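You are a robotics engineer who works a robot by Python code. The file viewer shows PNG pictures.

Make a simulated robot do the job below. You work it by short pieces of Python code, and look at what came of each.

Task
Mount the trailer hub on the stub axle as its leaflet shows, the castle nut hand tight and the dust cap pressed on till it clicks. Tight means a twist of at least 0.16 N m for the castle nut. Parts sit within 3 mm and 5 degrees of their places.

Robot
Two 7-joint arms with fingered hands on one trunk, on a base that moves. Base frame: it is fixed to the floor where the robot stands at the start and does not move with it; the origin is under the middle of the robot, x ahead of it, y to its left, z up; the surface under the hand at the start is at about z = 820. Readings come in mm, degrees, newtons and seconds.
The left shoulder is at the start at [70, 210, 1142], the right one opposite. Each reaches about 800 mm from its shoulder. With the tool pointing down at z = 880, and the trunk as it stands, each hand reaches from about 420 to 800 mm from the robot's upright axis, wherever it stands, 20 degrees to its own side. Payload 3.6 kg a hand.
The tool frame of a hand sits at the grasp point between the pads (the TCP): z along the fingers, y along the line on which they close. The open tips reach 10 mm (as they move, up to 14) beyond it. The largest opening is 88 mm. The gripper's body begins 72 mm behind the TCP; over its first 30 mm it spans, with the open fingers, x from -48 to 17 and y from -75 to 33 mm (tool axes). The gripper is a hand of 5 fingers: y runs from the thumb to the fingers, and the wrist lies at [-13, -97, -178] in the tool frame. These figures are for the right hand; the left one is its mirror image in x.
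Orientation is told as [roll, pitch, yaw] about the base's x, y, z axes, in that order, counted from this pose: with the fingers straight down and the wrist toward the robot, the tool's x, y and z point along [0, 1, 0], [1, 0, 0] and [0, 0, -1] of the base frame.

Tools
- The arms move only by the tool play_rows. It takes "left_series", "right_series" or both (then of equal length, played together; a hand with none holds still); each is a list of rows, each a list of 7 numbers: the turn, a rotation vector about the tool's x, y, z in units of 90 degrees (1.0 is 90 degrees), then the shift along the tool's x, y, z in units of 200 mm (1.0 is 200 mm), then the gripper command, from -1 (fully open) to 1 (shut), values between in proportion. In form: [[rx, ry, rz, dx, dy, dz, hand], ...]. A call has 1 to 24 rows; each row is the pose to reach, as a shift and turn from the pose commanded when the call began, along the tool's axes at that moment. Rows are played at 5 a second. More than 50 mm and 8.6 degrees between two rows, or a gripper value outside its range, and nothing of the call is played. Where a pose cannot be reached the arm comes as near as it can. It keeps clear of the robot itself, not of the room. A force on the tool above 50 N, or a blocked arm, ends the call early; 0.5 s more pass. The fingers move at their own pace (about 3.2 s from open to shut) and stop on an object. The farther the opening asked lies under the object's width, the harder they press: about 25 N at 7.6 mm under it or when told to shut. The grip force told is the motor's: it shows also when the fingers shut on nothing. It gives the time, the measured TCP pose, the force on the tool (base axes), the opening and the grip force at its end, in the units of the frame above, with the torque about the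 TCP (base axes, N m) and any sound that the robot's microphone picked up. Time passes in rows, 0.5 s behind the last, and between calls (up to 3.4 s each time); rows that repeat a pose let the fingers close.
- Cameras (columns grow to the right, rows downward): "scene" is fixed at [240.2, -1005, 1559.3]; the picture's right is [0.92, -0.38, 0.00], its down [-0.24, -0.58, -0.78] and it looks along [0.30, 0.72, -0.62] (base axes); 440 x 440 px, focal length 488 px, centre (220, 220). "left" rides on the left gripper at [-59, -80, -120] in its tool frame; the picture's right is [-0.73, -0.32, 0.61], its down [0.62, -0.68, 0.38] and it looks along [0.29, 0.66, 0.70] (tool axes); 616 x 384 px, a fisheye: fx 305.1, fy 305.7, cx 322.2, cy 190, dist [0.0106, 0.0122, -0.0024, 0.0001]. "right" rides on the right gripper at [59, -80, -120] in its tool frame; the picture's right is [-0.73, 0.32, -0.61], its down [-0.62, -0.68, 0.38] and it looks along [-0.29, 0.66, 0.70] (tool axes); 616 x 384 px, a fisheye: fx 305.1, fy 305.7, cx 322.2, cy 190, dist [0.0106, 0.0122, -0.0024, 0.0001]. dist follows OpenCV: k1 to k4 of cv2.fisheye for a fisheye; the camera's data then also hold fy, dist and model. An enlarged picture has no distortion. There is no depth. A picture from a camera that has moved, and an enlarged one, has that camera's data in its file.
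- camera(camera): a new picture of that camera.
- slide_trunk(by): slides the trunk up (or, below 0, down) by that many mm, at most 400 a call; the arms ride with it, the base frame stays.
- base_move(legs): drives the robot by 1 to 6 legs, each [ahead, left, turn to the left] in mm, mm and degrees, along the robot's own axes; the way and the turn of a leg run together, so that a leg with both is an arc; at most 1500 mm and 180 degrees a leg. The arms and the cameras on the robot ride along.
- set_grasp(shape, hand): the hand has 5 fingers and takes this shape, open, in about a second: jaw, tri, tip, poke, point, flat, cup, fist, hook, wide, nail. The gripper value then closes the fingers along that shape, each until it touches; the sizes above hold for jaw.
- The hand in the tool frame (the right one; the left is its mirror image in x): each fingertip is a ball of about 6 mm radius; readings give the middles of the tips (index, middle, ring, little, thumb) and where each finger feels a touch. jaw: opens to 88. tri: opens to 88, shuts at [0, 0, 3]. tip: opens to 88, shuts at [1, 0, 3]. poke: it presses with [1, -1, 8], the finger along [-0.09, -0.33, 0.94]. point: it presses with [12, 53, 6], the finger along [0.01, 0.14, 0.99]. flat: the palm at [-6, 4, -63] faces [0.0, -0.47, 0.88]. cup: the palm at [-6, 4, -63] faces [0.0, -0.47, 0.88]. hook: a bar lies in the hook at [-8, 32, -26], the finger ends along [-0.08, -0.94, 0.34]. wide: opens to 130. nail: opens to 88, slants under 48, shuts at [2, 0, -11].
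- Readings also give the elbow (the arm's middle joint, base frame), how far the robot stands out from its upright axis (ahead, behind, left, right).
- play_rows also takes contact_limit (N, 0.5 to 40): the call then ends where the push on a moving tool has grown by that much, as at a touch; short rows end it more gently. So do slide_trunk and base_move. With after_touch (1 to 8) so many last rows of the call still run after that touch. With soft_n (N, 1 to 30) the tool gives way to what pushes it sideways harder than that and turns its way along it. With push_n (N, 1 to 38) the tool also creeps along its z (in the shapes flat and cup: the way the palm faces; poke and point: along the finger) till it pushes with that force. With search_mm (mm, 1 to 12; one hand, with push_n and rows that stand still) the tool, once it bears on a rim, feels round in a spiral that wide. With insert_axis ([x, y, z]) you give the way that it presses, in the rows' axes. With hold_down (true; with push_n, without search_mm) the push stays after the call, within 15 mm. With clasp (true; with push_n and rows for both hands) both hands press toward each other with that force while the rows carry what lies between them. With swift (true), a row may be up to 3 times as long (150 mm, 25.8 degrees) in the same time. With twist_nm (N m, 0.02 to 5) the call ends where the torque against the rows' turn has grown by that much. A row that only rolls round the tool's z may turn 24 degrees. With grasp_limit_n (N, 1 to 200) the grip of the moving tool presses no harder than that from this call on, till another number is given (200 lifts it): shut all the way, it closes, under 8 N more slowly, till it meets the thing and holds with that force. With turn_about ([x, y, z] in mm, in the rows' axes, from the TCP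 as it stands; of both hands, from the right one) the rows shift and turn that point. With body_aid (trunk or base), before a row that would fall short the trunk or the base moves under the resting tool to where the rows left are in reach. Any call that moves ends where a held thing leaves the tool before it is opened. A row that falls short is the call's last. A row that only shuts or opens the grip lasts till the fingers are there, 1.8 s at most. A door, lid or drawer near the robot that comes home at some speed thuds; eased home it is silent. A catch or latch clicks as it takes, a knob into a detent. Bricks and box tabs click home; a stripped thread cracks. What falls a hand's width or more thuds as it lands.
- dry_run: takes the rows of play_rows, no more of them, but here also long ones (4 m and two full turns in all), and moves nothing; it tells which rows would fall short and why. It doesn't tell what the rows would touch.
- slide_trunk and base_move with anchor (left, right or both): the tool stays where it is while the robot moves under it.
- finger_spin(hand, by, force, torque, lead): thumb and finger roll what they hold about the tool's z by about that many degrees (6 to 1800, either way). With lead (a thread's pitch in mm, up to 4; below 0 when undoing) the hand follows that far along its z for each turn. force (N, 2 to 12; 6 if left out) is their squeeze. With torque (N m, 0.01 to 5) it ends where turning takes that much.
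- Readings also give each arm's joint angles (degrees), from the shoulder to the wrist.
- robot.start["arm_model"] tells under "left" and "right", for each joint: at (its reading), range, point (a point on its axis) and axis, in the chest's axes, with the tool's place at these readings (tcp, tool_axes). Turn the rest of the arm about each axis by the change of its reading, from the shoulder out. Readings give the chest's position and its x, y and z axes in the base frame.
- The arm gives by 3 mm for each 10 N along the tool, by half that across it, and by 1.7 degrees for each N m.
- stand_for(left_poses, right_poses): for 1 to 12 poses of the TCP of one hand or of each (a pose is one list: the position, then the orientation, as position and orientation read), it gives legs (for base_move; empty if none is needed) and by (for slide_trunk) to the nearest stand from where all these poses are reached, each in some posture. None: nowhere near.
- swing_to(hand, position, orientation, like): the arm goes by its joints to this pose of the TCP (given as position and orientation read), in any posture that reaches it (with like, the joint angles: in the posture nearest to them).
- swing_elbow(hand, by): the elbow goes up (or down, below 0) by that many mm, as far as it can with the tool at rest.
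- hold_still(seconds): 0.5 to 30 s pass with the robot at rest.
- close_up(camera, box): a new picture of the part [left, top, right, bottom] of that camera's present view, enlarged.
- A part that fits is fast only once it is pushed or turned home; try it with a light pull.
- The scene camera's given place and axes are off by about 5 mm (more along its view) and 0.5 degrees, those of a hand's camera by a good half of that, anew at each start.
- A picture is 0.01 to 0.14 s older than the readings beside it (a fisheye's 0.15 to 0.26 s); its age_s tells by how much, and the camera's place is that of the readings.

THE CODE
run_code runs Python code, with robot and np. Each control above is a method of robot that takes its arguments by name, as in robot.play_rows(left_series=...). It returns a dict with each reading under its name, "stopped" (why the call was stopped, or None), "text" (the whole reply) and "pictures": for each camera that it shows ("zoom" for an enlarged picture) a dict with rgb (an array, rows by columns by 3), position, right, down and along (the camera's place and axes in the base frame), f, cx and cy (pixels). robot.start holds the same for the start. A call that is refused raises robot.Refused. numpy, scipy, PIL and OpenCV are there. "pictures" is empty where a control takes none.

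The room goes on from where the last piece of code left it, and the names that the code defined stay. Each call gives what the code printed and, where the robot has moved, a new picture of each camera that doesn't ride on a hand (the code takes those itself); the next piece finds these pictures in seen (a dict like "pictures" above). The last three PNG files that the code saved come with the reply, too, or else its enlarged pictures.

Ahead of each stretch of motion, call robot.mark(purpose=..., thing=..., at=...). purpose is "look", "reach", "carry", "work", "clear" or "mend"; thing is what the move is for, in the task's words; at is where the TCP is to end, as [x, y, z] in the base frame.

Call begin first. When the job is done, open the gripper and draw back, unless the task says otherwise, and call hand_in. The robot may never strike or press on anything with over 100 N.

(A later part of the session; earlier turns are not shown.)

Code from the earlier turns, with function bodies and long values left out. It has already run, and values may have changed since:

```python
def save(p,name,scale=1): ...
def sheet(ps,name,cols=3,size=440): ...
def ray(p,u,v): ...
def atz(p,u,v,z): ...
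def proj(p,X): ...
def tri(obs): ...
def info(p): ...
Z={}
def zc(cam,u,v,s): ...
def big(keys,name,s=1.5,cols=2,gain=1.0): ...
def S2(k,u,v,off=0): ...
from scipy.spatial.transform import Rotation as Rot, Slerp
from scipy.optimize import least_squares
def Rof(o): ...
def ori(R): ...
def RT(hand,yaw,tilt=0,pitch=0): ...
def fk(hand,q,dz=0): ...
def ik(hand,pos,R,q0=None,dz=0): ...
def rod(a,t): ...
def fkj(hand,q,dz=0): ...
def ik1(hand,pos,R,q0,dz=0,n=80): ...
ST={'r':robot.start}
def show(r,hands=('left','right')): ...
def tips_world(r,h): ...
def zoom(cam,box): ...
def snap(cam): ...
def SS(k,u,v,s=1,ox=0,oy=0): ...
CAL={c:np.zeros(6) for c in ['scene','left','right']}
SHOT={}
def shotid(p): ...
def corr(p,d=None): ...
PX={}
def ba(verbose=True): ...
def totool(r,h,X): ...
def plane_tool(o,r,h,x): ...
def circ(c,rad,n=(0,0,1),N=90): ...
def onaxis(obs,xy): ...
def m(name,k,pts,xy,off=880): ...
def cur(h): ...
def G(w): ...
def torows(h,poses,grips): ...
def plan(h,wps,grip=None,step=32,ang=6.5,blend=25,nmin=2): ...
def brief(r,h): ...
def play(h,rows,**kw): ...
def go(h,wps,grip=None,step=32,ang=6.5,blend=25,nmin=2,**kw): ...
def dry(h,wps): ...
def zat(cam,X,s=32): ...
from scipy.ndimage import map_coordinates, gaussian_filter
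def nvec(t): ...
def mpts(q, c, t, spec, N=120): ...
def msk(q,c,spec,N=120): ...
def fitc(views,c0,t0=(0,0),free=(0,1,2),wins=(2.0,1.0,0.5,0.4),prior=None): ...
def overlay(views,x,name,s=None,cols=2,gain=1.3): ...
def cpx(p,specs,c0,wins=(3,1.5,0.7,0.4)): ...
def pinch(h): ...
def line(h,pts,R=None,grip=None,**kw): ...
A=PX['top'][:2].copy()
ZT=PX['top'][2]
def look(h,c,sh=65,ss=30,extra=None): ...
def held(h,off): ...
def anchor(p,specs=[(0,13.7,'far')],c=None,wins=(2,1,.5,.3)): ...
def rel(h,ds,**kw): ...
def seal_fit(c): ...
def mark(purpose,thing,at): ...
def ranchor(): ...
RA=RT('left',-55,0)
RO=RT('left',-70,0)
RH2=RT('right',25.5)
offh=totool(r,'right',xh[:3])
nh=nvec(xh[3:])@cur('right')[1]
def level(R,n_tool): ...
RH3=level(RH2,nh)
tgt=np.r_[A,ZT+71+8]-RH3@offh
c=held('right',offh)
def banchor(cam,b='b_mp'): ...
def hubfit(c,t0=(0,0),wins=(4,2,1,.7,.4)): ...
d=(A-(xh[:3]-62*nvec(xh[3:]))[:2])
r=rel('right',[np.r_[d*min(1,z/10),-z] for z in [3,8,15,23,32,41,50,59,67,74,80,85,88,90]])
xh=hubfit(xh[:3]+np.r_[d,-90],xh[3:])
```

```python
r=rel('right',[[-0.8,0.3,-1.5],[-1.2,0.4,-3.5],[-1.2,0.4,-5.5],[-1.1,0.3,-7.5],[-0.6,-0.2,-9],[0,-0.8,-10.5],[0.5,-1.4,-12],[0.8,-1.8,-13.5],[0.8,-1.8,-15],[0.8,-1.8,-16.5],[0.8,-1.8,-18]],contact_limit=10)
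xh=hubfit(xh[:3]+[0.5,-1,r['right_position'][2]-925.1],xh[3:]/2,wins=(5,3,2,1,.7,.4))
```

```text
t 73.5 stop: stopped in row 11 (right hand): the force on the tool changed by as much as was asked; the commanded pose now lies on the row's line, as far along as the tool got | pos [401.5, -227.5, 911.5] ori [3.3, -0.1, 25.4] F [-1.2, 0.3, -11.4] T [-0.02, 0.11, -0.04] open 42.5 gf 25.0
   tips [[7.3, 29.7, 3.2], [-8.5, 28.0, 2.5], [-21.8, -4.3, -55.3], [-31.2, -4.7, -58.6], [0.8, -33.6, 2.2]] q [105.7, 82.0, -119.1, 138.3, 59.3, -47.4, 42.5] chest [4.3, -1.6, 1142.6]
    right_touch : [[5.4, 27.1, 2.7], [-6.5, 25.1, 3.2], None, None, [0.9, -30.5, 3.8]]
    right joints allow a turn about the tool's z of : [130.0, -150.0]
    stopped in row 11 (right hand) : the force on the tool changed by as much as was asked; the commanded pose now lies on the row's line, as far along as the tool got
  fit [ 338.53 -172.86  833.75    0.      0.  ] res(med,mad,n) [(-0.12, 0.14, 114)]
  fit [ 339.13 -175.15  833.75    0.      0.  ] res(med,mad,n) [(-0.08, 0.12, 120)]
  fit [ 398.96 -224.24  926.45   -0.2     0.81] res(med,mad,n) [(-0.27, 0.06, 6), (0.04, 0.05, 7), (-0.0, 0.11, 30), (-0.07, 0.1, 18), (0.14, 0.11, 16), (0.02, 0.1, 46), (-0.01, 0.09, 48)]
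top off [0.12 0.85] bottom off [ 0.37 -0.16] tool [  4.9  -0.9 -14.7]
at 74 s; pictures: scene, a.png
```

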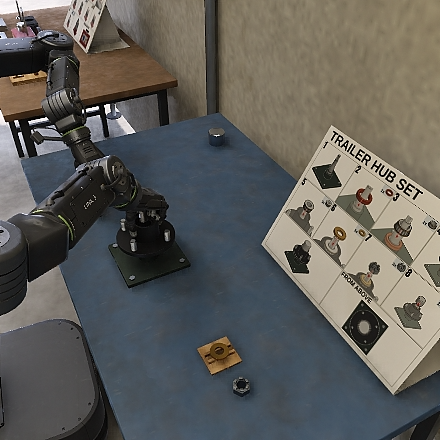

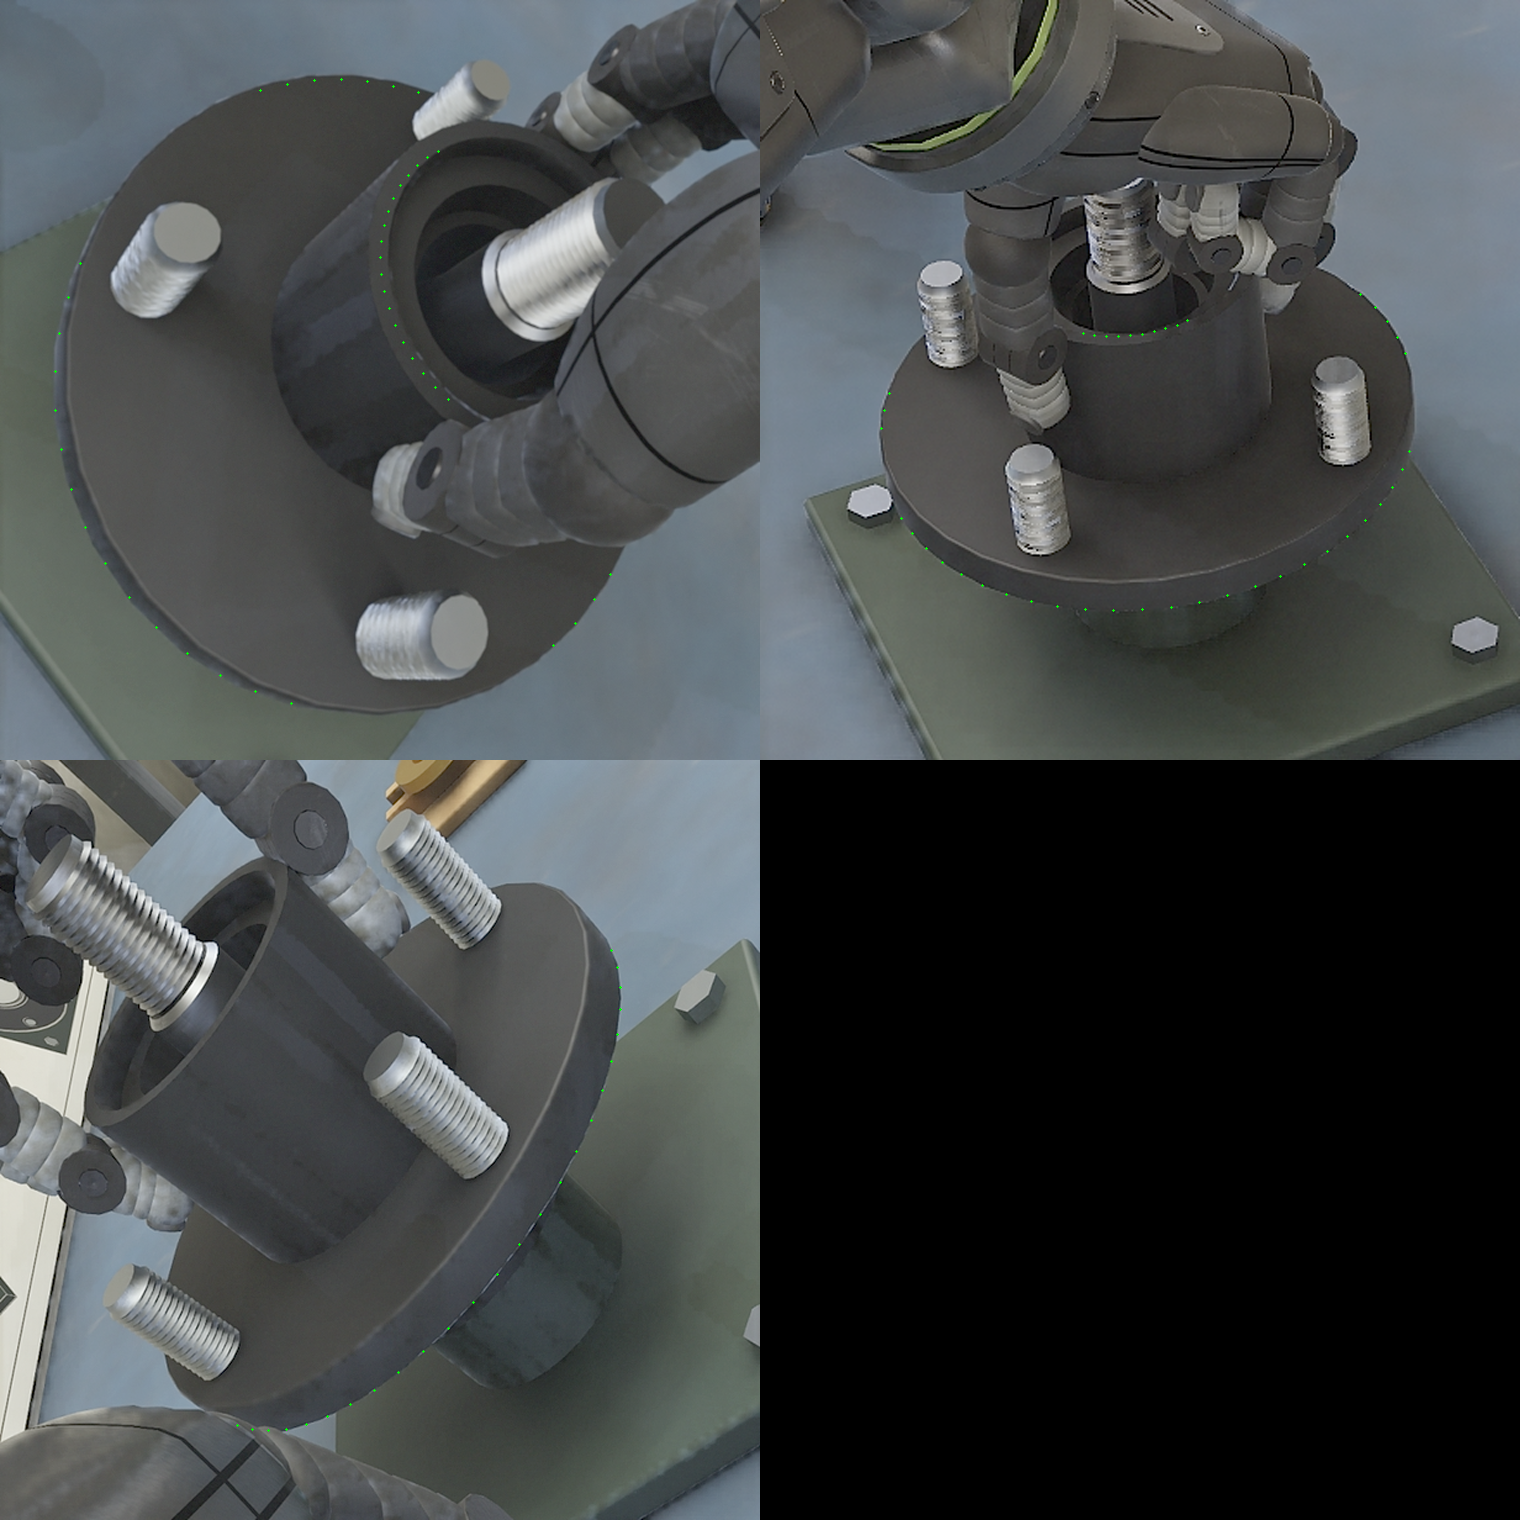

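```python
k=760/440
for u,v in [(1034,458),(1338,371),(941,273)]:
    X=atz(corr(Z['t2']),*SS('t2',u,v,k,760)[1:],xh[2]-16.9);print(np.degrees(np.arctan2(*(X[:2]-A)[::-1])).round(1),np.linalg.norm(X[:2]-A).round(1))
r=rel('right',[[0,-0.2,-1.5],[0,-0.4,-3],[0,-0.4,-4],[0,-0.4,-4]])
xh=hubfit(xh[:3],xh[3:],wins=(2,1,.7,.4))
```

```text
-133.0 49.5
-42.1 50.7
135.7 51.5
t 74.4 stop: None | pos [400.4, -227.3, 910.5] ori [3.3, -0.3, 25.5] F [2.5, 0.6, -2.9] T [-0.04, 0.06, -0.03] open 42.5 gf 24.9
   tips [[7.3, 29.7, 3.2], [-7.6, 29.2, 2.8], [-21.8, -4.3, -55.3], [-31.2, -4.7, -58.6], [-0.2, -33.0, 2.6]] q [105.4, 82.4, -119.1, 138.6, 58.8, -47.2, 42.7] chest [4.4, -1.2, 1142.8]
    right_touch : [[6.0, 27.5, 2.5], [-6.7, 26.0, 3.5], None, None, [0.8, -30.1, 2.7]]
    right joints allow a turn about the tool's z of : [120.0, -150.0]
  fit [ 338.06 -173.5   833.75    0.      0.  ] res(med,mad,n) [(-0.16, 0.14, 116)]
  fit [ 339.09 -174.68  833.75    0.      0.  ] res(med,mad,n) [(-0.08, 0.11, 120)]
  fit [ 398.6  -224.02  926.36   -0.22    0.23] res(med,mad,n) [(-0.1, 0.1, 37), (-0.05, 0.09, 21), (0.02, 0.15, 30), (-0.19, 0.1, 17), (0.05, 0.08, 16), (0.09, 0.08, 48), (0.03, 0.08, 48)]
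top off [-0.24  1.07] bottom off [0.04 0.79] tool [  4.6  -0.1 -15.6]
at 74 s; pictures: scene, a.png
```

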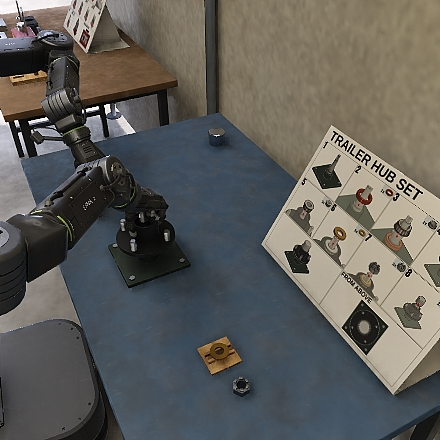

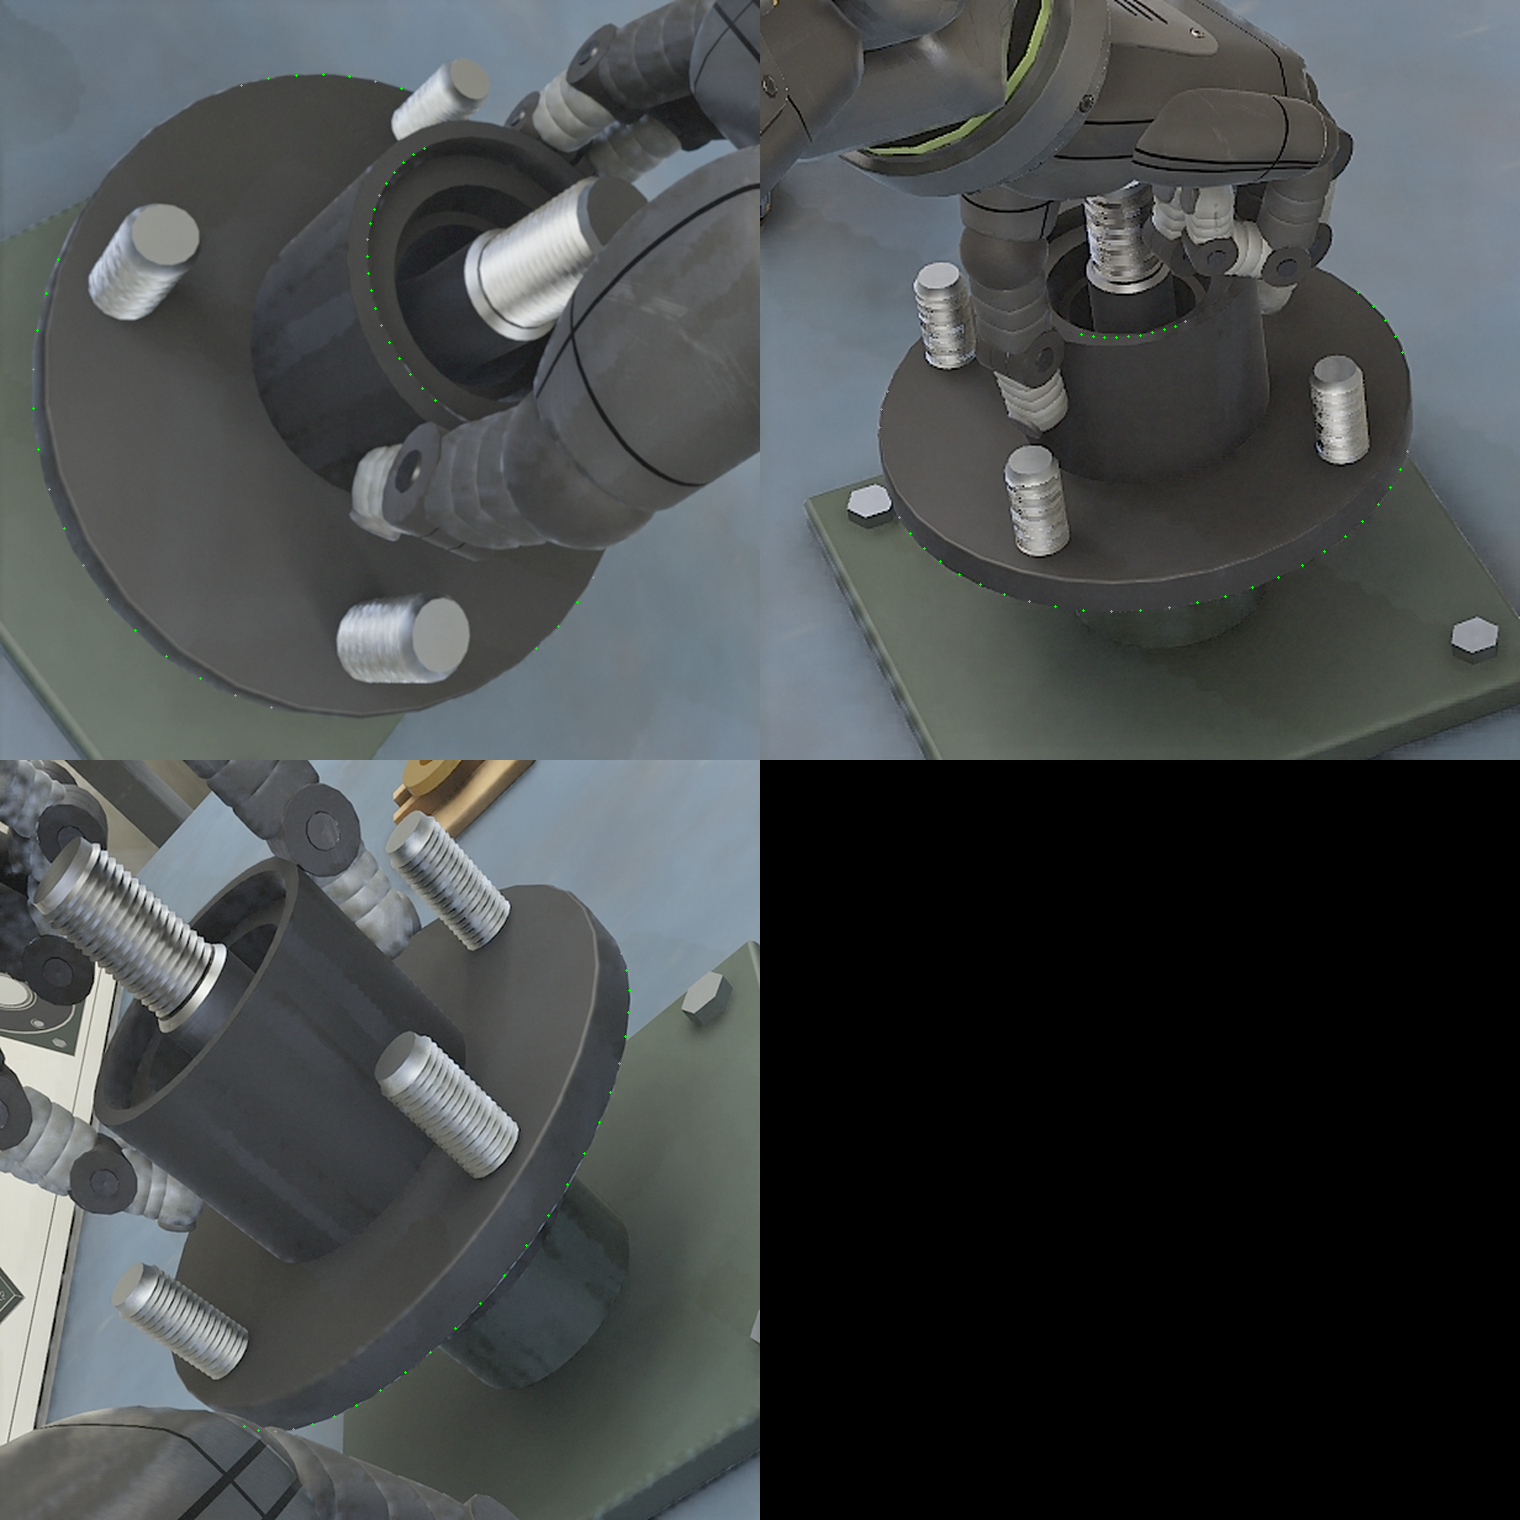

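```python
p0,R_=cur('right')
def RZ(a): return Rot.from_euler('z',a,degrees=True).as_matrix()
Ac=np.r_[A,p0[2]]
ps=[(Ac+RZ(a)@(p0-Ac)+[0.3,-0.3,-0.5],RZ(a)@R_) for a in [1.5,3.2,3.2,3.2,3.2]]
r=play('right',torows('right',ps,[1,1,1,G(68),G(68)]))
xh=hubfit(xh[:3],xh[3:],wins=(2,1,.7,.4))
anchor(Z['L_bmm'],[(0,11.2,'all')],PX['b_mm'],wins=(3,1.5,.7,.4))
W0,e=tri([(corr(Z['S_nut']),*S2('S_nut',349,230)[1:]),(corr(Z['L_wash']),*SS('L_wash',1034,1183,1.2,739,739)[1:])]);print(W0,e)
m('w o','S_nut',[(217,232),(480,228),(349,121),(349,340)],W0[:2],0);m('w i','S_nut',[(284,231),(414,229),(349,175),(349,286)],W0[:2],0);m('w b','S_nut',[(219,252),(480,248),(352,361)],W0[:2],0)
for n,a,b in [('rail1 top',(135,270),(1199,1152)),('rail1 top b',(150,297),None),('rail1 bot',(152,322),None),('rail2 top',(189,365),(1196,1082)),('rail2 top b',(205,392),None),('rail1 far',(491,116),None),('rail2 far',(562,232),None)]:
    if b: X,e=tri([(corr(Z['S_nut']),*S2('S_nut',*a)[1:]),(corr(Z['L_wash']),*SS('L_wash',*b,1.2,739,739)[1:])]);zr=X[2];print(n,X.round(1),np.round(e,1))
    else: print(n,atz(corr(Z['S_nut']),*S2('S_nut',*a)[1:],zr).round(1))
for n,a in [('nb',(657,870)),('nb l',(542,815)),('nb r',(765,808))]: print(n,atz(corr(Z['S_nut']),*S2('S_nut',*a)[1:],820).round(1))
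```

```text
t 76.8 stop: None | pos [400.7, -228.1, 905.8] ori [3.2, -0.4, 28.7] F [-0.7, -0.4, -0.6] T [0.02, 0.02, -0.03] open 67.3 gf 0.1
   tips [[7.5, 39.3, 3.4], [-7.7, 39.4, 2.3], [-21.1, -6.1, -47.6], [-29.2, -6.4, -53.1], [-0.5, -40.5, 1.9]] q [104.9, 82.4, -119.3, 137.3, 61.1, -45.0, 37.2] chest [2.4, -0.3, 1142.1]
    left_mean force : [0.06, -0.11, 0.06]
    right_mean force : [-0.01, 0.16, 0.54]
    right joints allow a turn about the tool's z of : [130.0, -150.0]
  fit [ 337.29 -171.9   833.75    0.      0.  ] res(med,mad,n) [(-0.12, 0.15, 114)]
  fit [ 339.48 -174.91  833.75    0.      0.  ] res(med,mad,n) [(-0.07, 0.12, 119)]
  fit [ 398.33 -224.11  926.38    0.07    0.64] res(med,mad,n) [(-0.36, 0.06, 15), (0.39, 0.08, 20), (0.05, 0.11, 30), (-0.18, 0.12, 17), (0.17, 0.08, 16), (0.03, 0.06, 50), (0.04, 0.09, 49)]
top off [-0.52  0.98] bottom off [-0.6   0.19] tool [  5.8  -0.  -20.3]
  fit [ 347.67 -285.52  833.74    0.      0.  ] res(med,mad,n) [(-0.11, 0.16, 120)]
[ 442.59367663 -523.24623667  836.63295821] [0.024399944926890318, 0.024399944926868873]
w o z 836.9 dia 33.7 [ 0.1 -0.  -0.  -0. ]
w i z 836.6 dia 16.9 [-0.1 -0.1  0.1  0.1]
w b z 832.4 dia 33.6 [-0.  0.  0.]
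rail1 top [ 415.6 -516.7  834.3] [0. 0.]
rail1 top b [ 415.9 -521.2  834.3]
rail1 bot [ 414.7 -524.8  834.3]
rail2 top [ 416.7 -532.6  834.2] [0. 0.]
rail2 top b [ 417.1 -537.1  834.2]
rail1 far [ 467.2 -512.4  834.2]
rail2 far [ 468.4 -532.6  834.2]
nb [ 445.8 -611.6  820. ]
nb l [ 436.  -599.5  820. ]
nb r [ 461.4 -609.2  820. ]
at 77 s; pictures: scene, a.png
```

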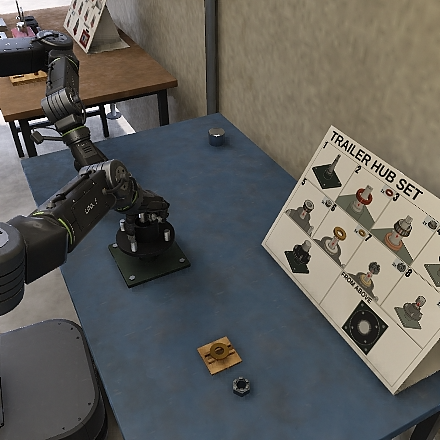

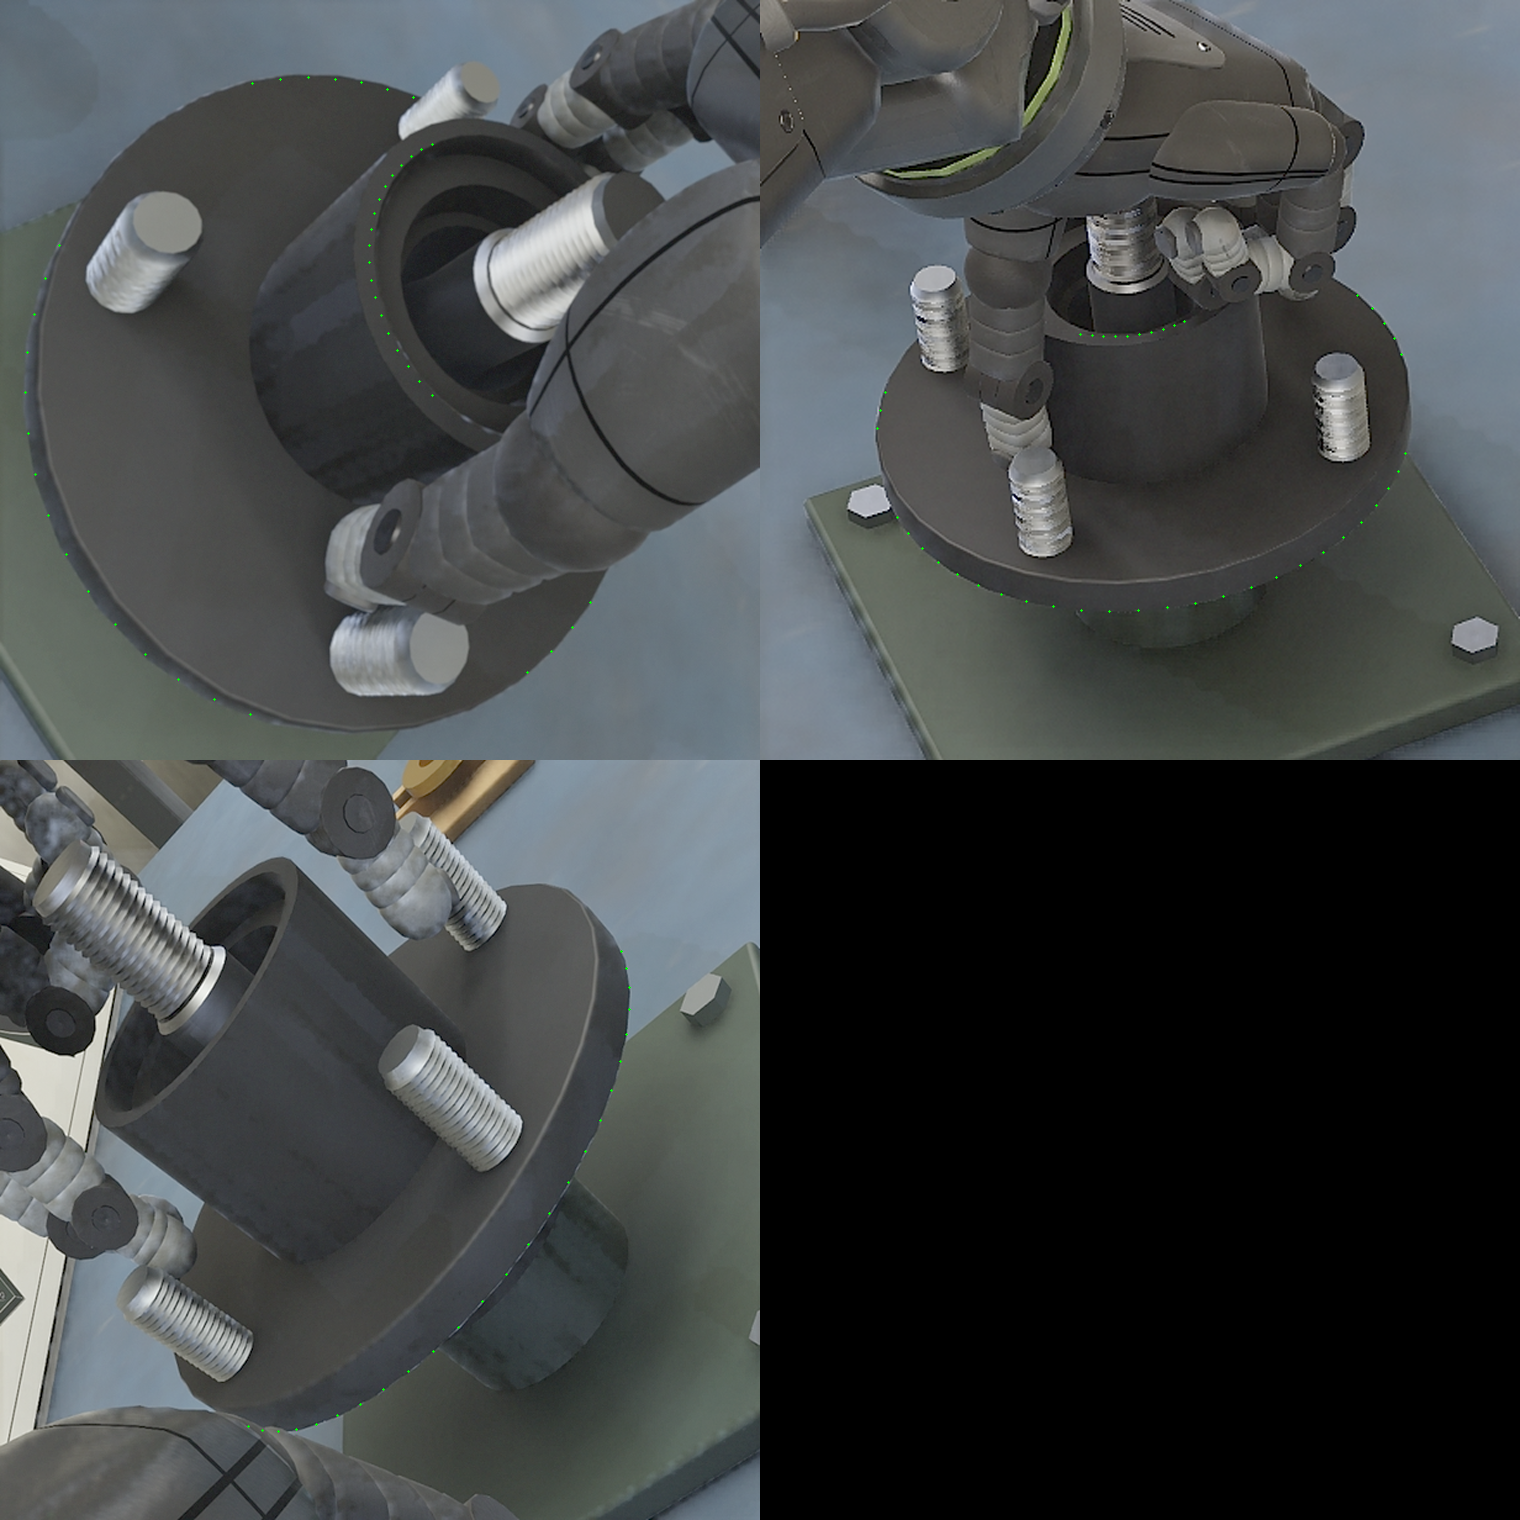

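```python
p0,R_=cur('right');RW0=RT('right',50)
wait=np.array([428,-420,985.])
for y in [62,75,85]:
    dry('right',[(p0+[0,0,85],R_),(wait,RW0),(W0+[0,0,40],RT('right',y)),(W0,RT('right',y))])
mark('clear','trailer hub',wait)
r=go('right',[(p0+[0,0,92],R_),(wait,RW0)],step=28,blend=18)
OB0=PX['ob'].copy()
x1=fitc([(zat('left',OB0,50),[(0,19.5,'all')])],OB0,free=(0,1),wins=(3,1.5,.7,.4))
mark('reach','outer bearing',np.r_[OB0[:2],834])
tgt=np.r_[x1[:2],834.3]
r=line('left',[tgt+[0,0,d] for d in [45,34,22,12,5,1.5,0]],RO)
look('left',OB0,60)
v=[(Z['t1'],[(0,19.5,'all')]),(Z['t2'],[(0,19.5,(90,230))])]
x1=fitc(v[:1],OB0,free=(0,1,2),wins=(3,1.5,.7,.4));overlay(v,[x1,np.r_[OB0,0,0]],'a.png');print(totool(r,'left',x1[:3]),tips_world(r,'left').round(1))
save(snap('right'),'b.png',2)
```

```text
every row is in reach
right fingertips at the last pose, as now bent (base frame): [[456.0, -485.0, 834.0], [470.0, -492.0, 835.0], [460.0, -539.0, 885.0], [467.0, -544.0, 891.0], [425.0, -560.0, 836.0]]
every row is in reach
right fingertips at the last pose, as now bent (base frame): [[447.0, -483.0, 834.0], [462.0, -487.0, 835.0], [463.0, -535.0, 885.0], [471.0, -538.0, 891.0], [433.0, -563.0, 836.0]]
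every row is in reach
right fingertips at the last pose, as now bent (base frame): [[440.0, -483.0, 834.0], [455.0, -485.0, 835.0], [464.0, -531.0, 885.0], [473.0, -533.0, 891.0], [440.0, -565.0, 836.0]]
t 79.7 stop: None | pos [429.9, -417.6, 985.6] ori [0.1, 0.2, 50.0] F [-0.9, -0.1, 0.1] T [0.01, 0.02, 0.02] open 67.3 gf 0.1
   tips [[7.5, 39.3, 3.4], [-7.7, 39.4, 2.3], [-21.1, -6.1, -47.6], [-29.7, -6.8, -52.5], [-0.5, -40.5, 1.9]] q [109.3, 92.8, -104.4, 102.1, 115.1, -67.4, -44.4] chest [2.3, -0.8, 1142.1]
    right joints allow a turn about the tool's z of : [80.0, -30.0]
  fit [327.51 -26.22 834.64   0.     0.  ] res(med,mad,n) [(0.06, 0.02, 120)]
t 81.6 stop: None | pos [326.4, -25.3, 832.9] ori [0.0, -0.1, -69.9] F [-0.2, -0.1, -0.8] T [0.01, 0.01, 0.0] open 52.8 gf 0.1
   tips [[-7.2, 33.4, 2.1], [7.8, 33.1, 3.2], [20.6, -5.3, -46.3], [30.7, -6.4, -52.7], [0.2, -34.0, 1.7]] q [71.5, 34.5, -100.7, 131.1, 42.7, -53.3, 37.4] chest [2.2, -0.7, 1142.1]
    left joints allow a turn about the tool's z of : [210.0, -30.0]
  fit [327.21 -25.74 834.25   0.     0.  ] res(med,mad,n) [(0.01, 0.02, 120)]
[ 0.60780333  0.69460666 -1.35186583] [[331.1 -59.1 830.9]
 [345.1 -53.7 829.8]
 [343.9 -13.2 879.2]
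 [353.   -8.7 885.6]
 [314.9   6.7 831.1]]
at 82 s; pictures: scene, a.png, b.png
```

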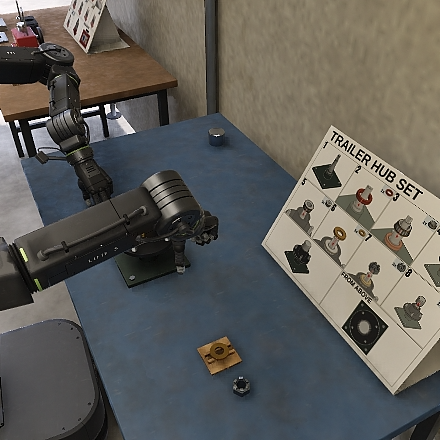

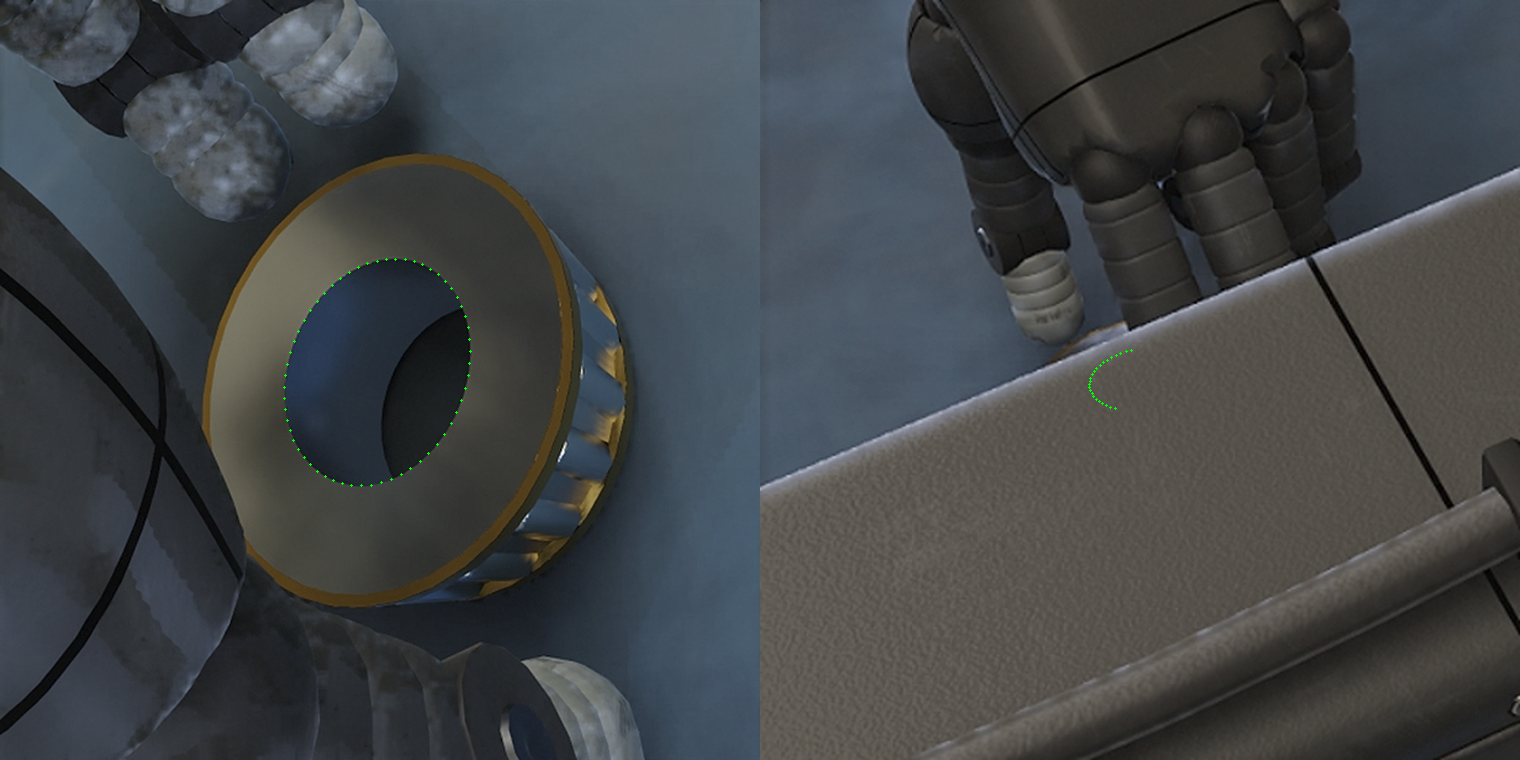

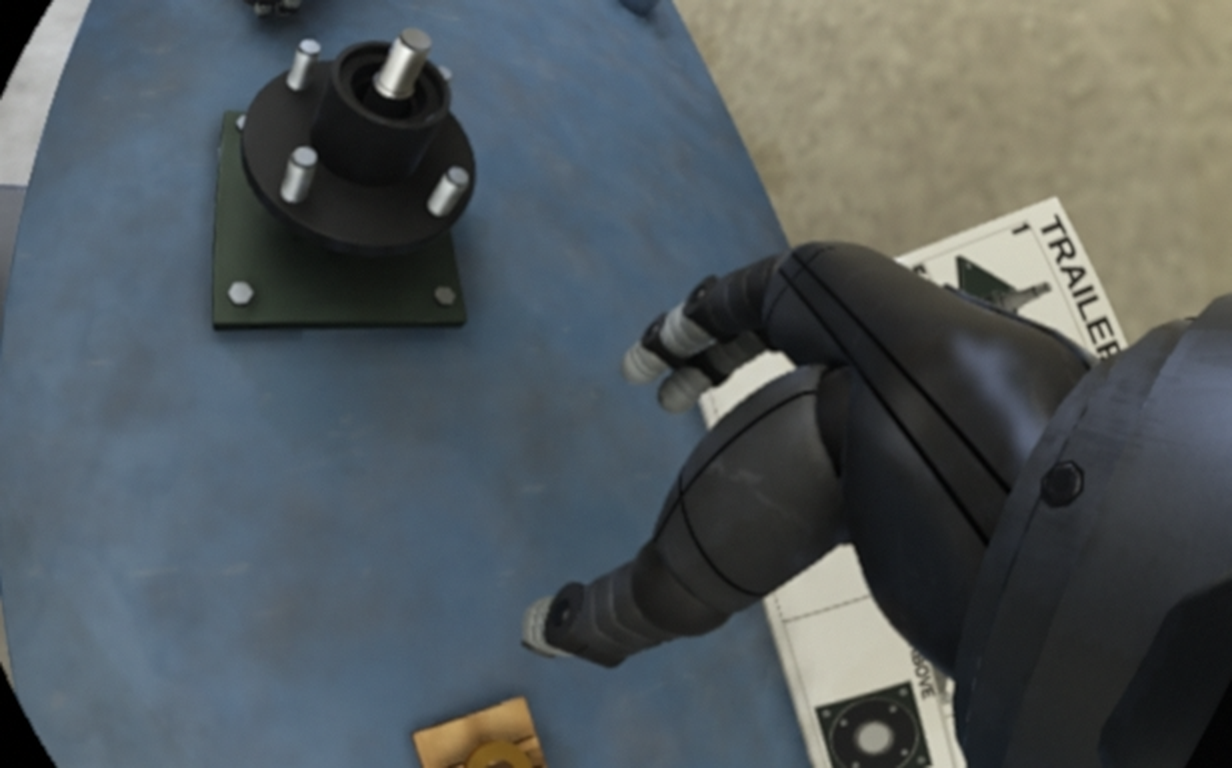

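```python
r=rel('left',[[0.6,-0.4,2.0]]*7,grip=1.0,grasp_limit_n=10)
Z['t1']=zat('left',OB0,60)
OB_L=[(0,19.5,'all'),(-14.5,19.5,(-80,-10)),(-14.5,33.7,(100,190))]
v=[(Z['t1'],OB_L)]
x1=fitc(v,OB0,free=(0,1,2,3,4),wins=(3,1.5,.7,.4));overlay(v,x1,'a.png',cols=1);print(totool(r,'left',x1[:3]),tips_world(r,'left').round(1))
```

```text
t 83.5 stop: None | pos [326.7, -27.0, 835.2] ori [0.2, 0.1, -70.0] F [-0.6, -0.8, -0.3] T [0.0, -0.02, 0.0] open 30.8 gf 9.5
   tips [[-7.3, 21.2, 3.3], [7.1, 20.0, 3.0], [20.6, -6.3, -51.2], [30.4, -6.0, -55.8], [-0.3, -23.8, 3.9]] q [71.7, 34.4, -100.5, 131.1, 43.1, -53.3, 37.3] chest [2.3, -0.8, 1142.1]
    left_mean force : [-0.4, 0.02, -0.04]
    left_touch : [[-7.9, 16.5, 1.6], [5.9, 16.6, 3.0], None, None, [-1.0, -20.1, 2.2]]
    right_mean force : [-0.19, 0.13, 0.04]
    left joints allow a turn about the tool's z of : [210.0, -30.0]
  fit [325.87 -25.3  833.56  -1.93   0.07] res(med,mad,n) [(0.01, 0.02, 120), (0.0, 0.01, 23), (-0.05, 0.02, 15)]
[-0.20112444 -1.87535935  1.63989966] [[327.1 -49.4 831.8]
 [340.2 -43.4 832.2]
 [343.8 -14.2 886.5]
 [353.1 -11.1 891.1]
 [318.3  -4.7 831.3]]
at 84 s; pictures: scene, a.png
```

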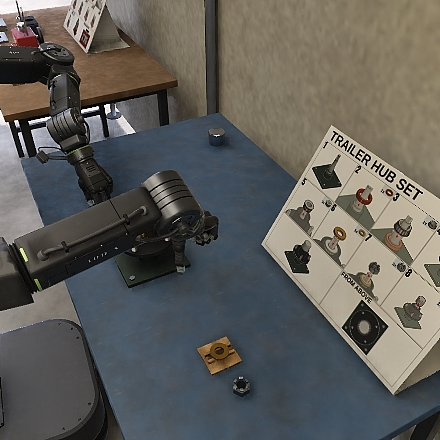

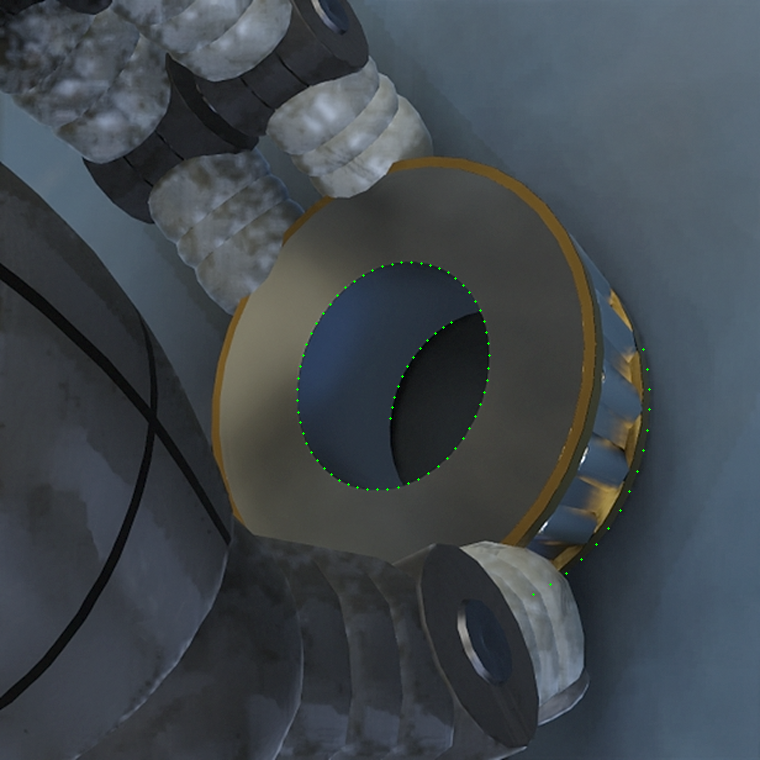

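```python
for hgt in [13.8,14.0,14.2,14.8,15.2]:
    print(hgt,end='');fitc([(Z['t1'],[(0,19.5,'all'),(-hgt,19.5,(-80,-10)),(0,39.3,[(-160,-110),(-10,50)])])],OB0,free=(0,1,2,3,4),wins=(3,1.5,.7,.4))
off=totool(r,'left',x1[:3])
tgt=np.r_[A,ZT+14.2+7]-RA@off
mark('carry','outer bearing',np.r_[A,936])
p0,R_=cur('left')
r=go('left',[(p0+[0,0,60],R_),([378,-160,990],RA),(tgt+[0,0,12],RA),(tgt,RA)],step=22,blend=18)
c=held('left',off);print(c)
banchor('left','b_mm');banchor('right','b_mm')
Z['t1']=zat('left',c-[0,0,15],75);Z['t3']=zat('right',c-[0,0,22],45)
OB_L=[(0,19.5,'all'),(-14.1,19.5,(-65,5)),(0,39.3,[(-145,-95),(5,65)])]
OB_R=[(-14.1,33.7,'near'),(0,39.3,(90,180))]
v=[(Z['t1'],OB_L),(Z['t3'],OB_R)]
xo=fitc(v,c,free=range(5),wins=(3,1.5,.7,.4));overlay(v,xo,'a.png')
```

```text
13.8  fit [325.55 -25.05 834.02  -0.92  -0.6 ] res(med,mad,n) [(0.04, 0.03, 120), (-0.04, 0.02, 23), (-0.17, 0.04, 31)]
14.0  fit [325.7  -25.15 833.81  -1.22  -0.38] res(med,mad,n) [(0.03, 0.02, 120), (-0.03, 0.01, 23), (-0.15, 0.04, 31)]
14.2  fit [325.84 -25.24 833.62  -1.47  -0.15] res(med,mad,n) [(0.03, 0.02, 120), (-0.01, 0.01, 23), (-0.17, 0.03, 31)]
14.8  fit [326.35 -25.59 832.86  -2.15   0.65] res(med,mad,n) [(0.03, 0.05, 120), (0.01, 0.01, 23), (-0.09, 0.05, 30)]
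15.2  fit [326.6  -25.76 832.51  -2.67   1.09] res(med,mad,n) [(0.01, 0.06, 120), (0.04, 0.01, 23), (-0.06, 0.07, 31)]
t 87.2 stop: None | pos [400.2, -226.6, 977.5] ori [-0.4, 0.0, -55.3] F [-0.2, 0.0, -0.9] T [0.01, 0.01, 0.02] open 29.5 gf 10.0
   tips [[-7.1, 20.7, 4.2], [7.3, 19.4, 3.8], [21.1, -4.5, -55.0], [30.9, -4.8, -58.7], [-0.1, -23.4, 3.1]] q [91.3, -4.8, -88.6, 94.6, 64.1, -65.1, 50.0] chest [2.7, -1.4, 1143.2]
    left_touch : [[-7.0, 17.5, 3.0], [5.9, 16.4, 3.5], None, None, [-0.8, -19.6, 2.7]]
    left joints allow a turn about the tool's z of : [90.0, -50.0]
[ 398.95763472 -225.17919516  975.8615444 ]
  fit [ 347.65 -284.21  833.74    0.      0.  ] res(med,mad,n) [(-0.18, 0.15, 120)]
  fit [ 347.42 -283.45  833.74    0.      0.  ] res(med,mad,n) [(-0.05, 0.15, 116)]
  fit [ 399.34 -226.67  978.62    0.25   -0.5 ] res(med,mad,n) [(-0.04, 0.07, 120), (0.05, 0.05, 23), (-0.19, 0.07, 32), (-0.08, 0.11, 39)]
at 87 s; pictures: scene, a.png
```

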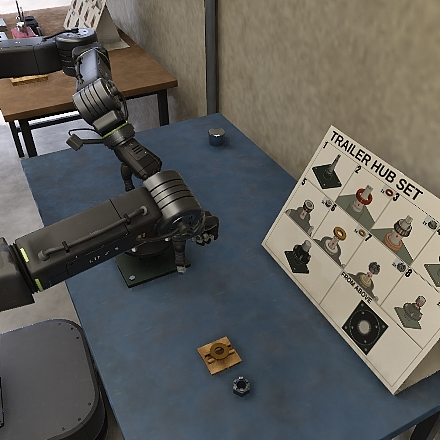

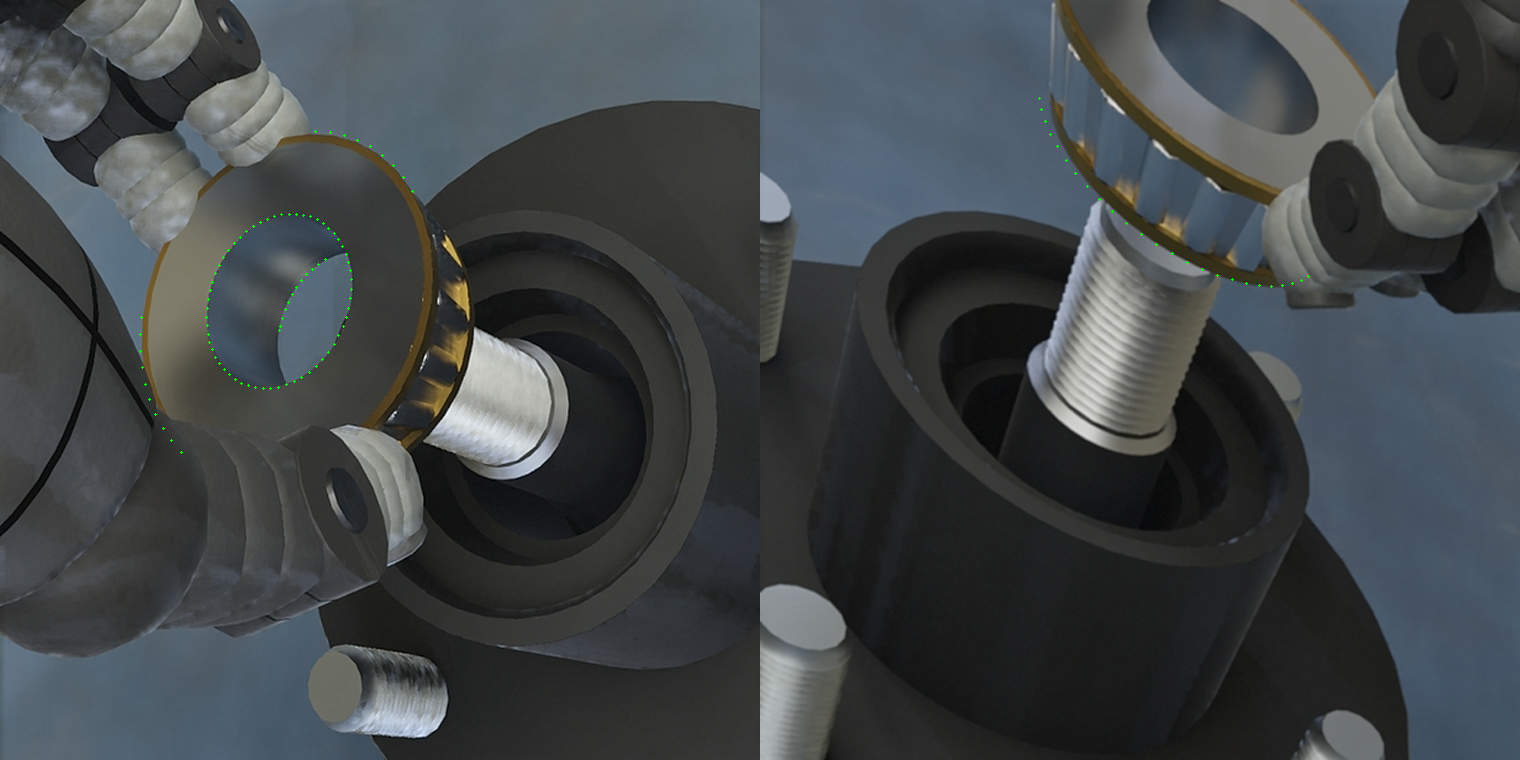

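```python
m('topface','S_spin',[(1218,92),(1316,84),(1270,119),(1266,58)],A)
m('thr bot','S_spin',[(1228,238),(1342,228),(1287,269)],A)
m('j top','S_spin',[(1219,249),(1355,235),(1290,285)],A)
m('ob o','S_seal',[(90,573),(340,546),(215,635),(215,487)],OB0[:2],0)
m('ob i','S_seal',[(153,566),(276,553),(214,596),(214,523)],OB0[:2],0)
m('ob b','S_seal',[(120,645),(333,620),(225,696)],OB0[:2],0)
def edges(q,img,c,t,sp,win):
    X=mpts(q,c,t,sp);uv=proj(q,X);tn=np.roll(uv,-1,0)-np.roll(uv,1,0);nn=np.stack([tn[:,1],-tn[:,0]],1);nn/=np.linalg.norm(nn,axis=1)[:,None]
    sc_=q['f']/((X.mean(0)-q['position'])@q['along']);s=np.arange(-win*sc_-1,win*sc_+1.01,0.25)
    pts=uv[:,None]+nn[:,None]*s[None,:,None]
    pr=np.stack([map_coordinates(img[...,k],[pts[...,1],pts[...,0]],order=1,mode='nearest') for k in range(3)],-1)
    g=np.linalg.norm(pr[:,4:]-pr[:,:-4],axis=2);ss=s[2:-2];gw=g*np.exp(-0.5*(ss/(win*sc_*1.2))**2);j=gw.argmax(1);gm=g[np.arange(len(j)),j]
    ok=msk(q,c,sp)&(gm>2.0)&(j>0)&(j<len(ss)-1)&(uv.min(1)>3)&(uv[:,0]<img.shape[1]-3)&(uv[:,1]<img.shape[0]-3)
    return X[ok],(uv+nn*ss[j][:,None])[ok],nn[ok],sc_
def anchor6(items,wins=(2.5,1.5,.8,.4)):
    # items: (picture, centre, specs), all from one resting camera
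    sid=shotid(items[0][0]);d=SHOT.get(sid,np.zeros(6)).copy();cam=items[0][0]['cam']
    imgs=[gaussian_filter(np.sqrt(p['rgb']/255.)*255,(0.8,0.8,0)) for p,_,_ in items]
    for win in wins:
        E=[(p,)+edges(corr(p,CAL[cam]+d),img,c,(0,0),sp,win) for (p,c,sps),img in zip(items,imgs) for sp in sps]
        E=[e for e in E if len(e[1])]
        def res(y,split=False):
            o=[((proj(corr(p,CAL[cam]+y),X)-e)*n).sum(1)/s for p,X,e,n,s in E]
            return o if split else np.concatenate(o+[y/[1.5,1.5,1.5,.2,.2,.2]*0.3])
        d=least_squares(res,d,loss='soft_l1',f_scale=max(0.15,win/4)).x
    SHOT[sid]=d;print('  anchor',cam,d.round(2),[(round(float(np.median(o)),2),round(float(np.median(np.abs(o-np.median(o)))),2),len(o)) for o in res(d,True)])
def bolts(cam,names): return [(zat(cam,PX[b],32),PX[b],[(0,11.1,'all')]) for b in names]
JT=np.r_[A,926.5]
anchor6(bolts('left',['b_mm','b_mp'])+[(Z['t1'],JT,[(0,19,'near')])])
Z['t3']=zoom('right',[140,0,280,50]);print(Z['t3']['rgb'].shape)
anchor6(bolts('right',['b_mm','b_pm'])+[(Z['t3'],JT,[(0,19,'near')])])
OB_L=[(0,19.5,'all'),(-14.3,19.5,(-65,5)),(0,39.1,[(-145,-95),(5,50)])]
OB_R=[(-14.3,33.4,(-180,-80)),(0,19.5,'all')]
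v=[(Z['t1'],OB_L),(Z['t3'],OB_R)]
xo=fitc(v,xo[:3],free=range(5),wins=(3,1.5,.7,.4));overlay(v+[(Z['t1'],[(0,19,'near')]),(Z['t3'],[(0,19,'near')])],[xo,xo,np.r_[JT,0,0],np.r_[JT,0,0]],'a.png')
```

```text
topface z 953.8 dia 13.7 [-0.1 -0.2  0.1  0.1]
thr bot z 928.1 dia 15.9 [ 0.1 -0.1  0. ]
j top z 926.4 dia 19.0 [ 0. -0.  0.]
ob o z 834.4 dia 39.4 [-0.2  0.1  0.   0.1]
ob i z 834.5 dia 19.4 [-0.1  0.   0.   0.1]
ob b z 819.9 dia 33.8 [ 0.3 -0.3  0.1]
  anchor left [-0.28 -1.37 -1.51 -0.05 -0.11 -0.05] [(-0.1, 0.16, 117), (-0.13, 0.16, 115), (0.02, 0.04, 50)]
(616, 616, 3)
  anchor right [-0.    0.6   0.87 -0.08 -0.08 -0.18] [(-0.05, 0.14, 117), (-0.05, 0.11, 120), (0.03, 0.03, 50)]
  fit [ 399.71 -226.46  978.94   -0.64   -0.69] res(med,mad,n) [(-0.01, 0.04, 120), (-0.0, 0.03, 23), (-0.07, 0.06, 31), (0.19, 0.05, 34), (-0.01, 0.05, 120)]
at 87 s; pictures: a.png
```

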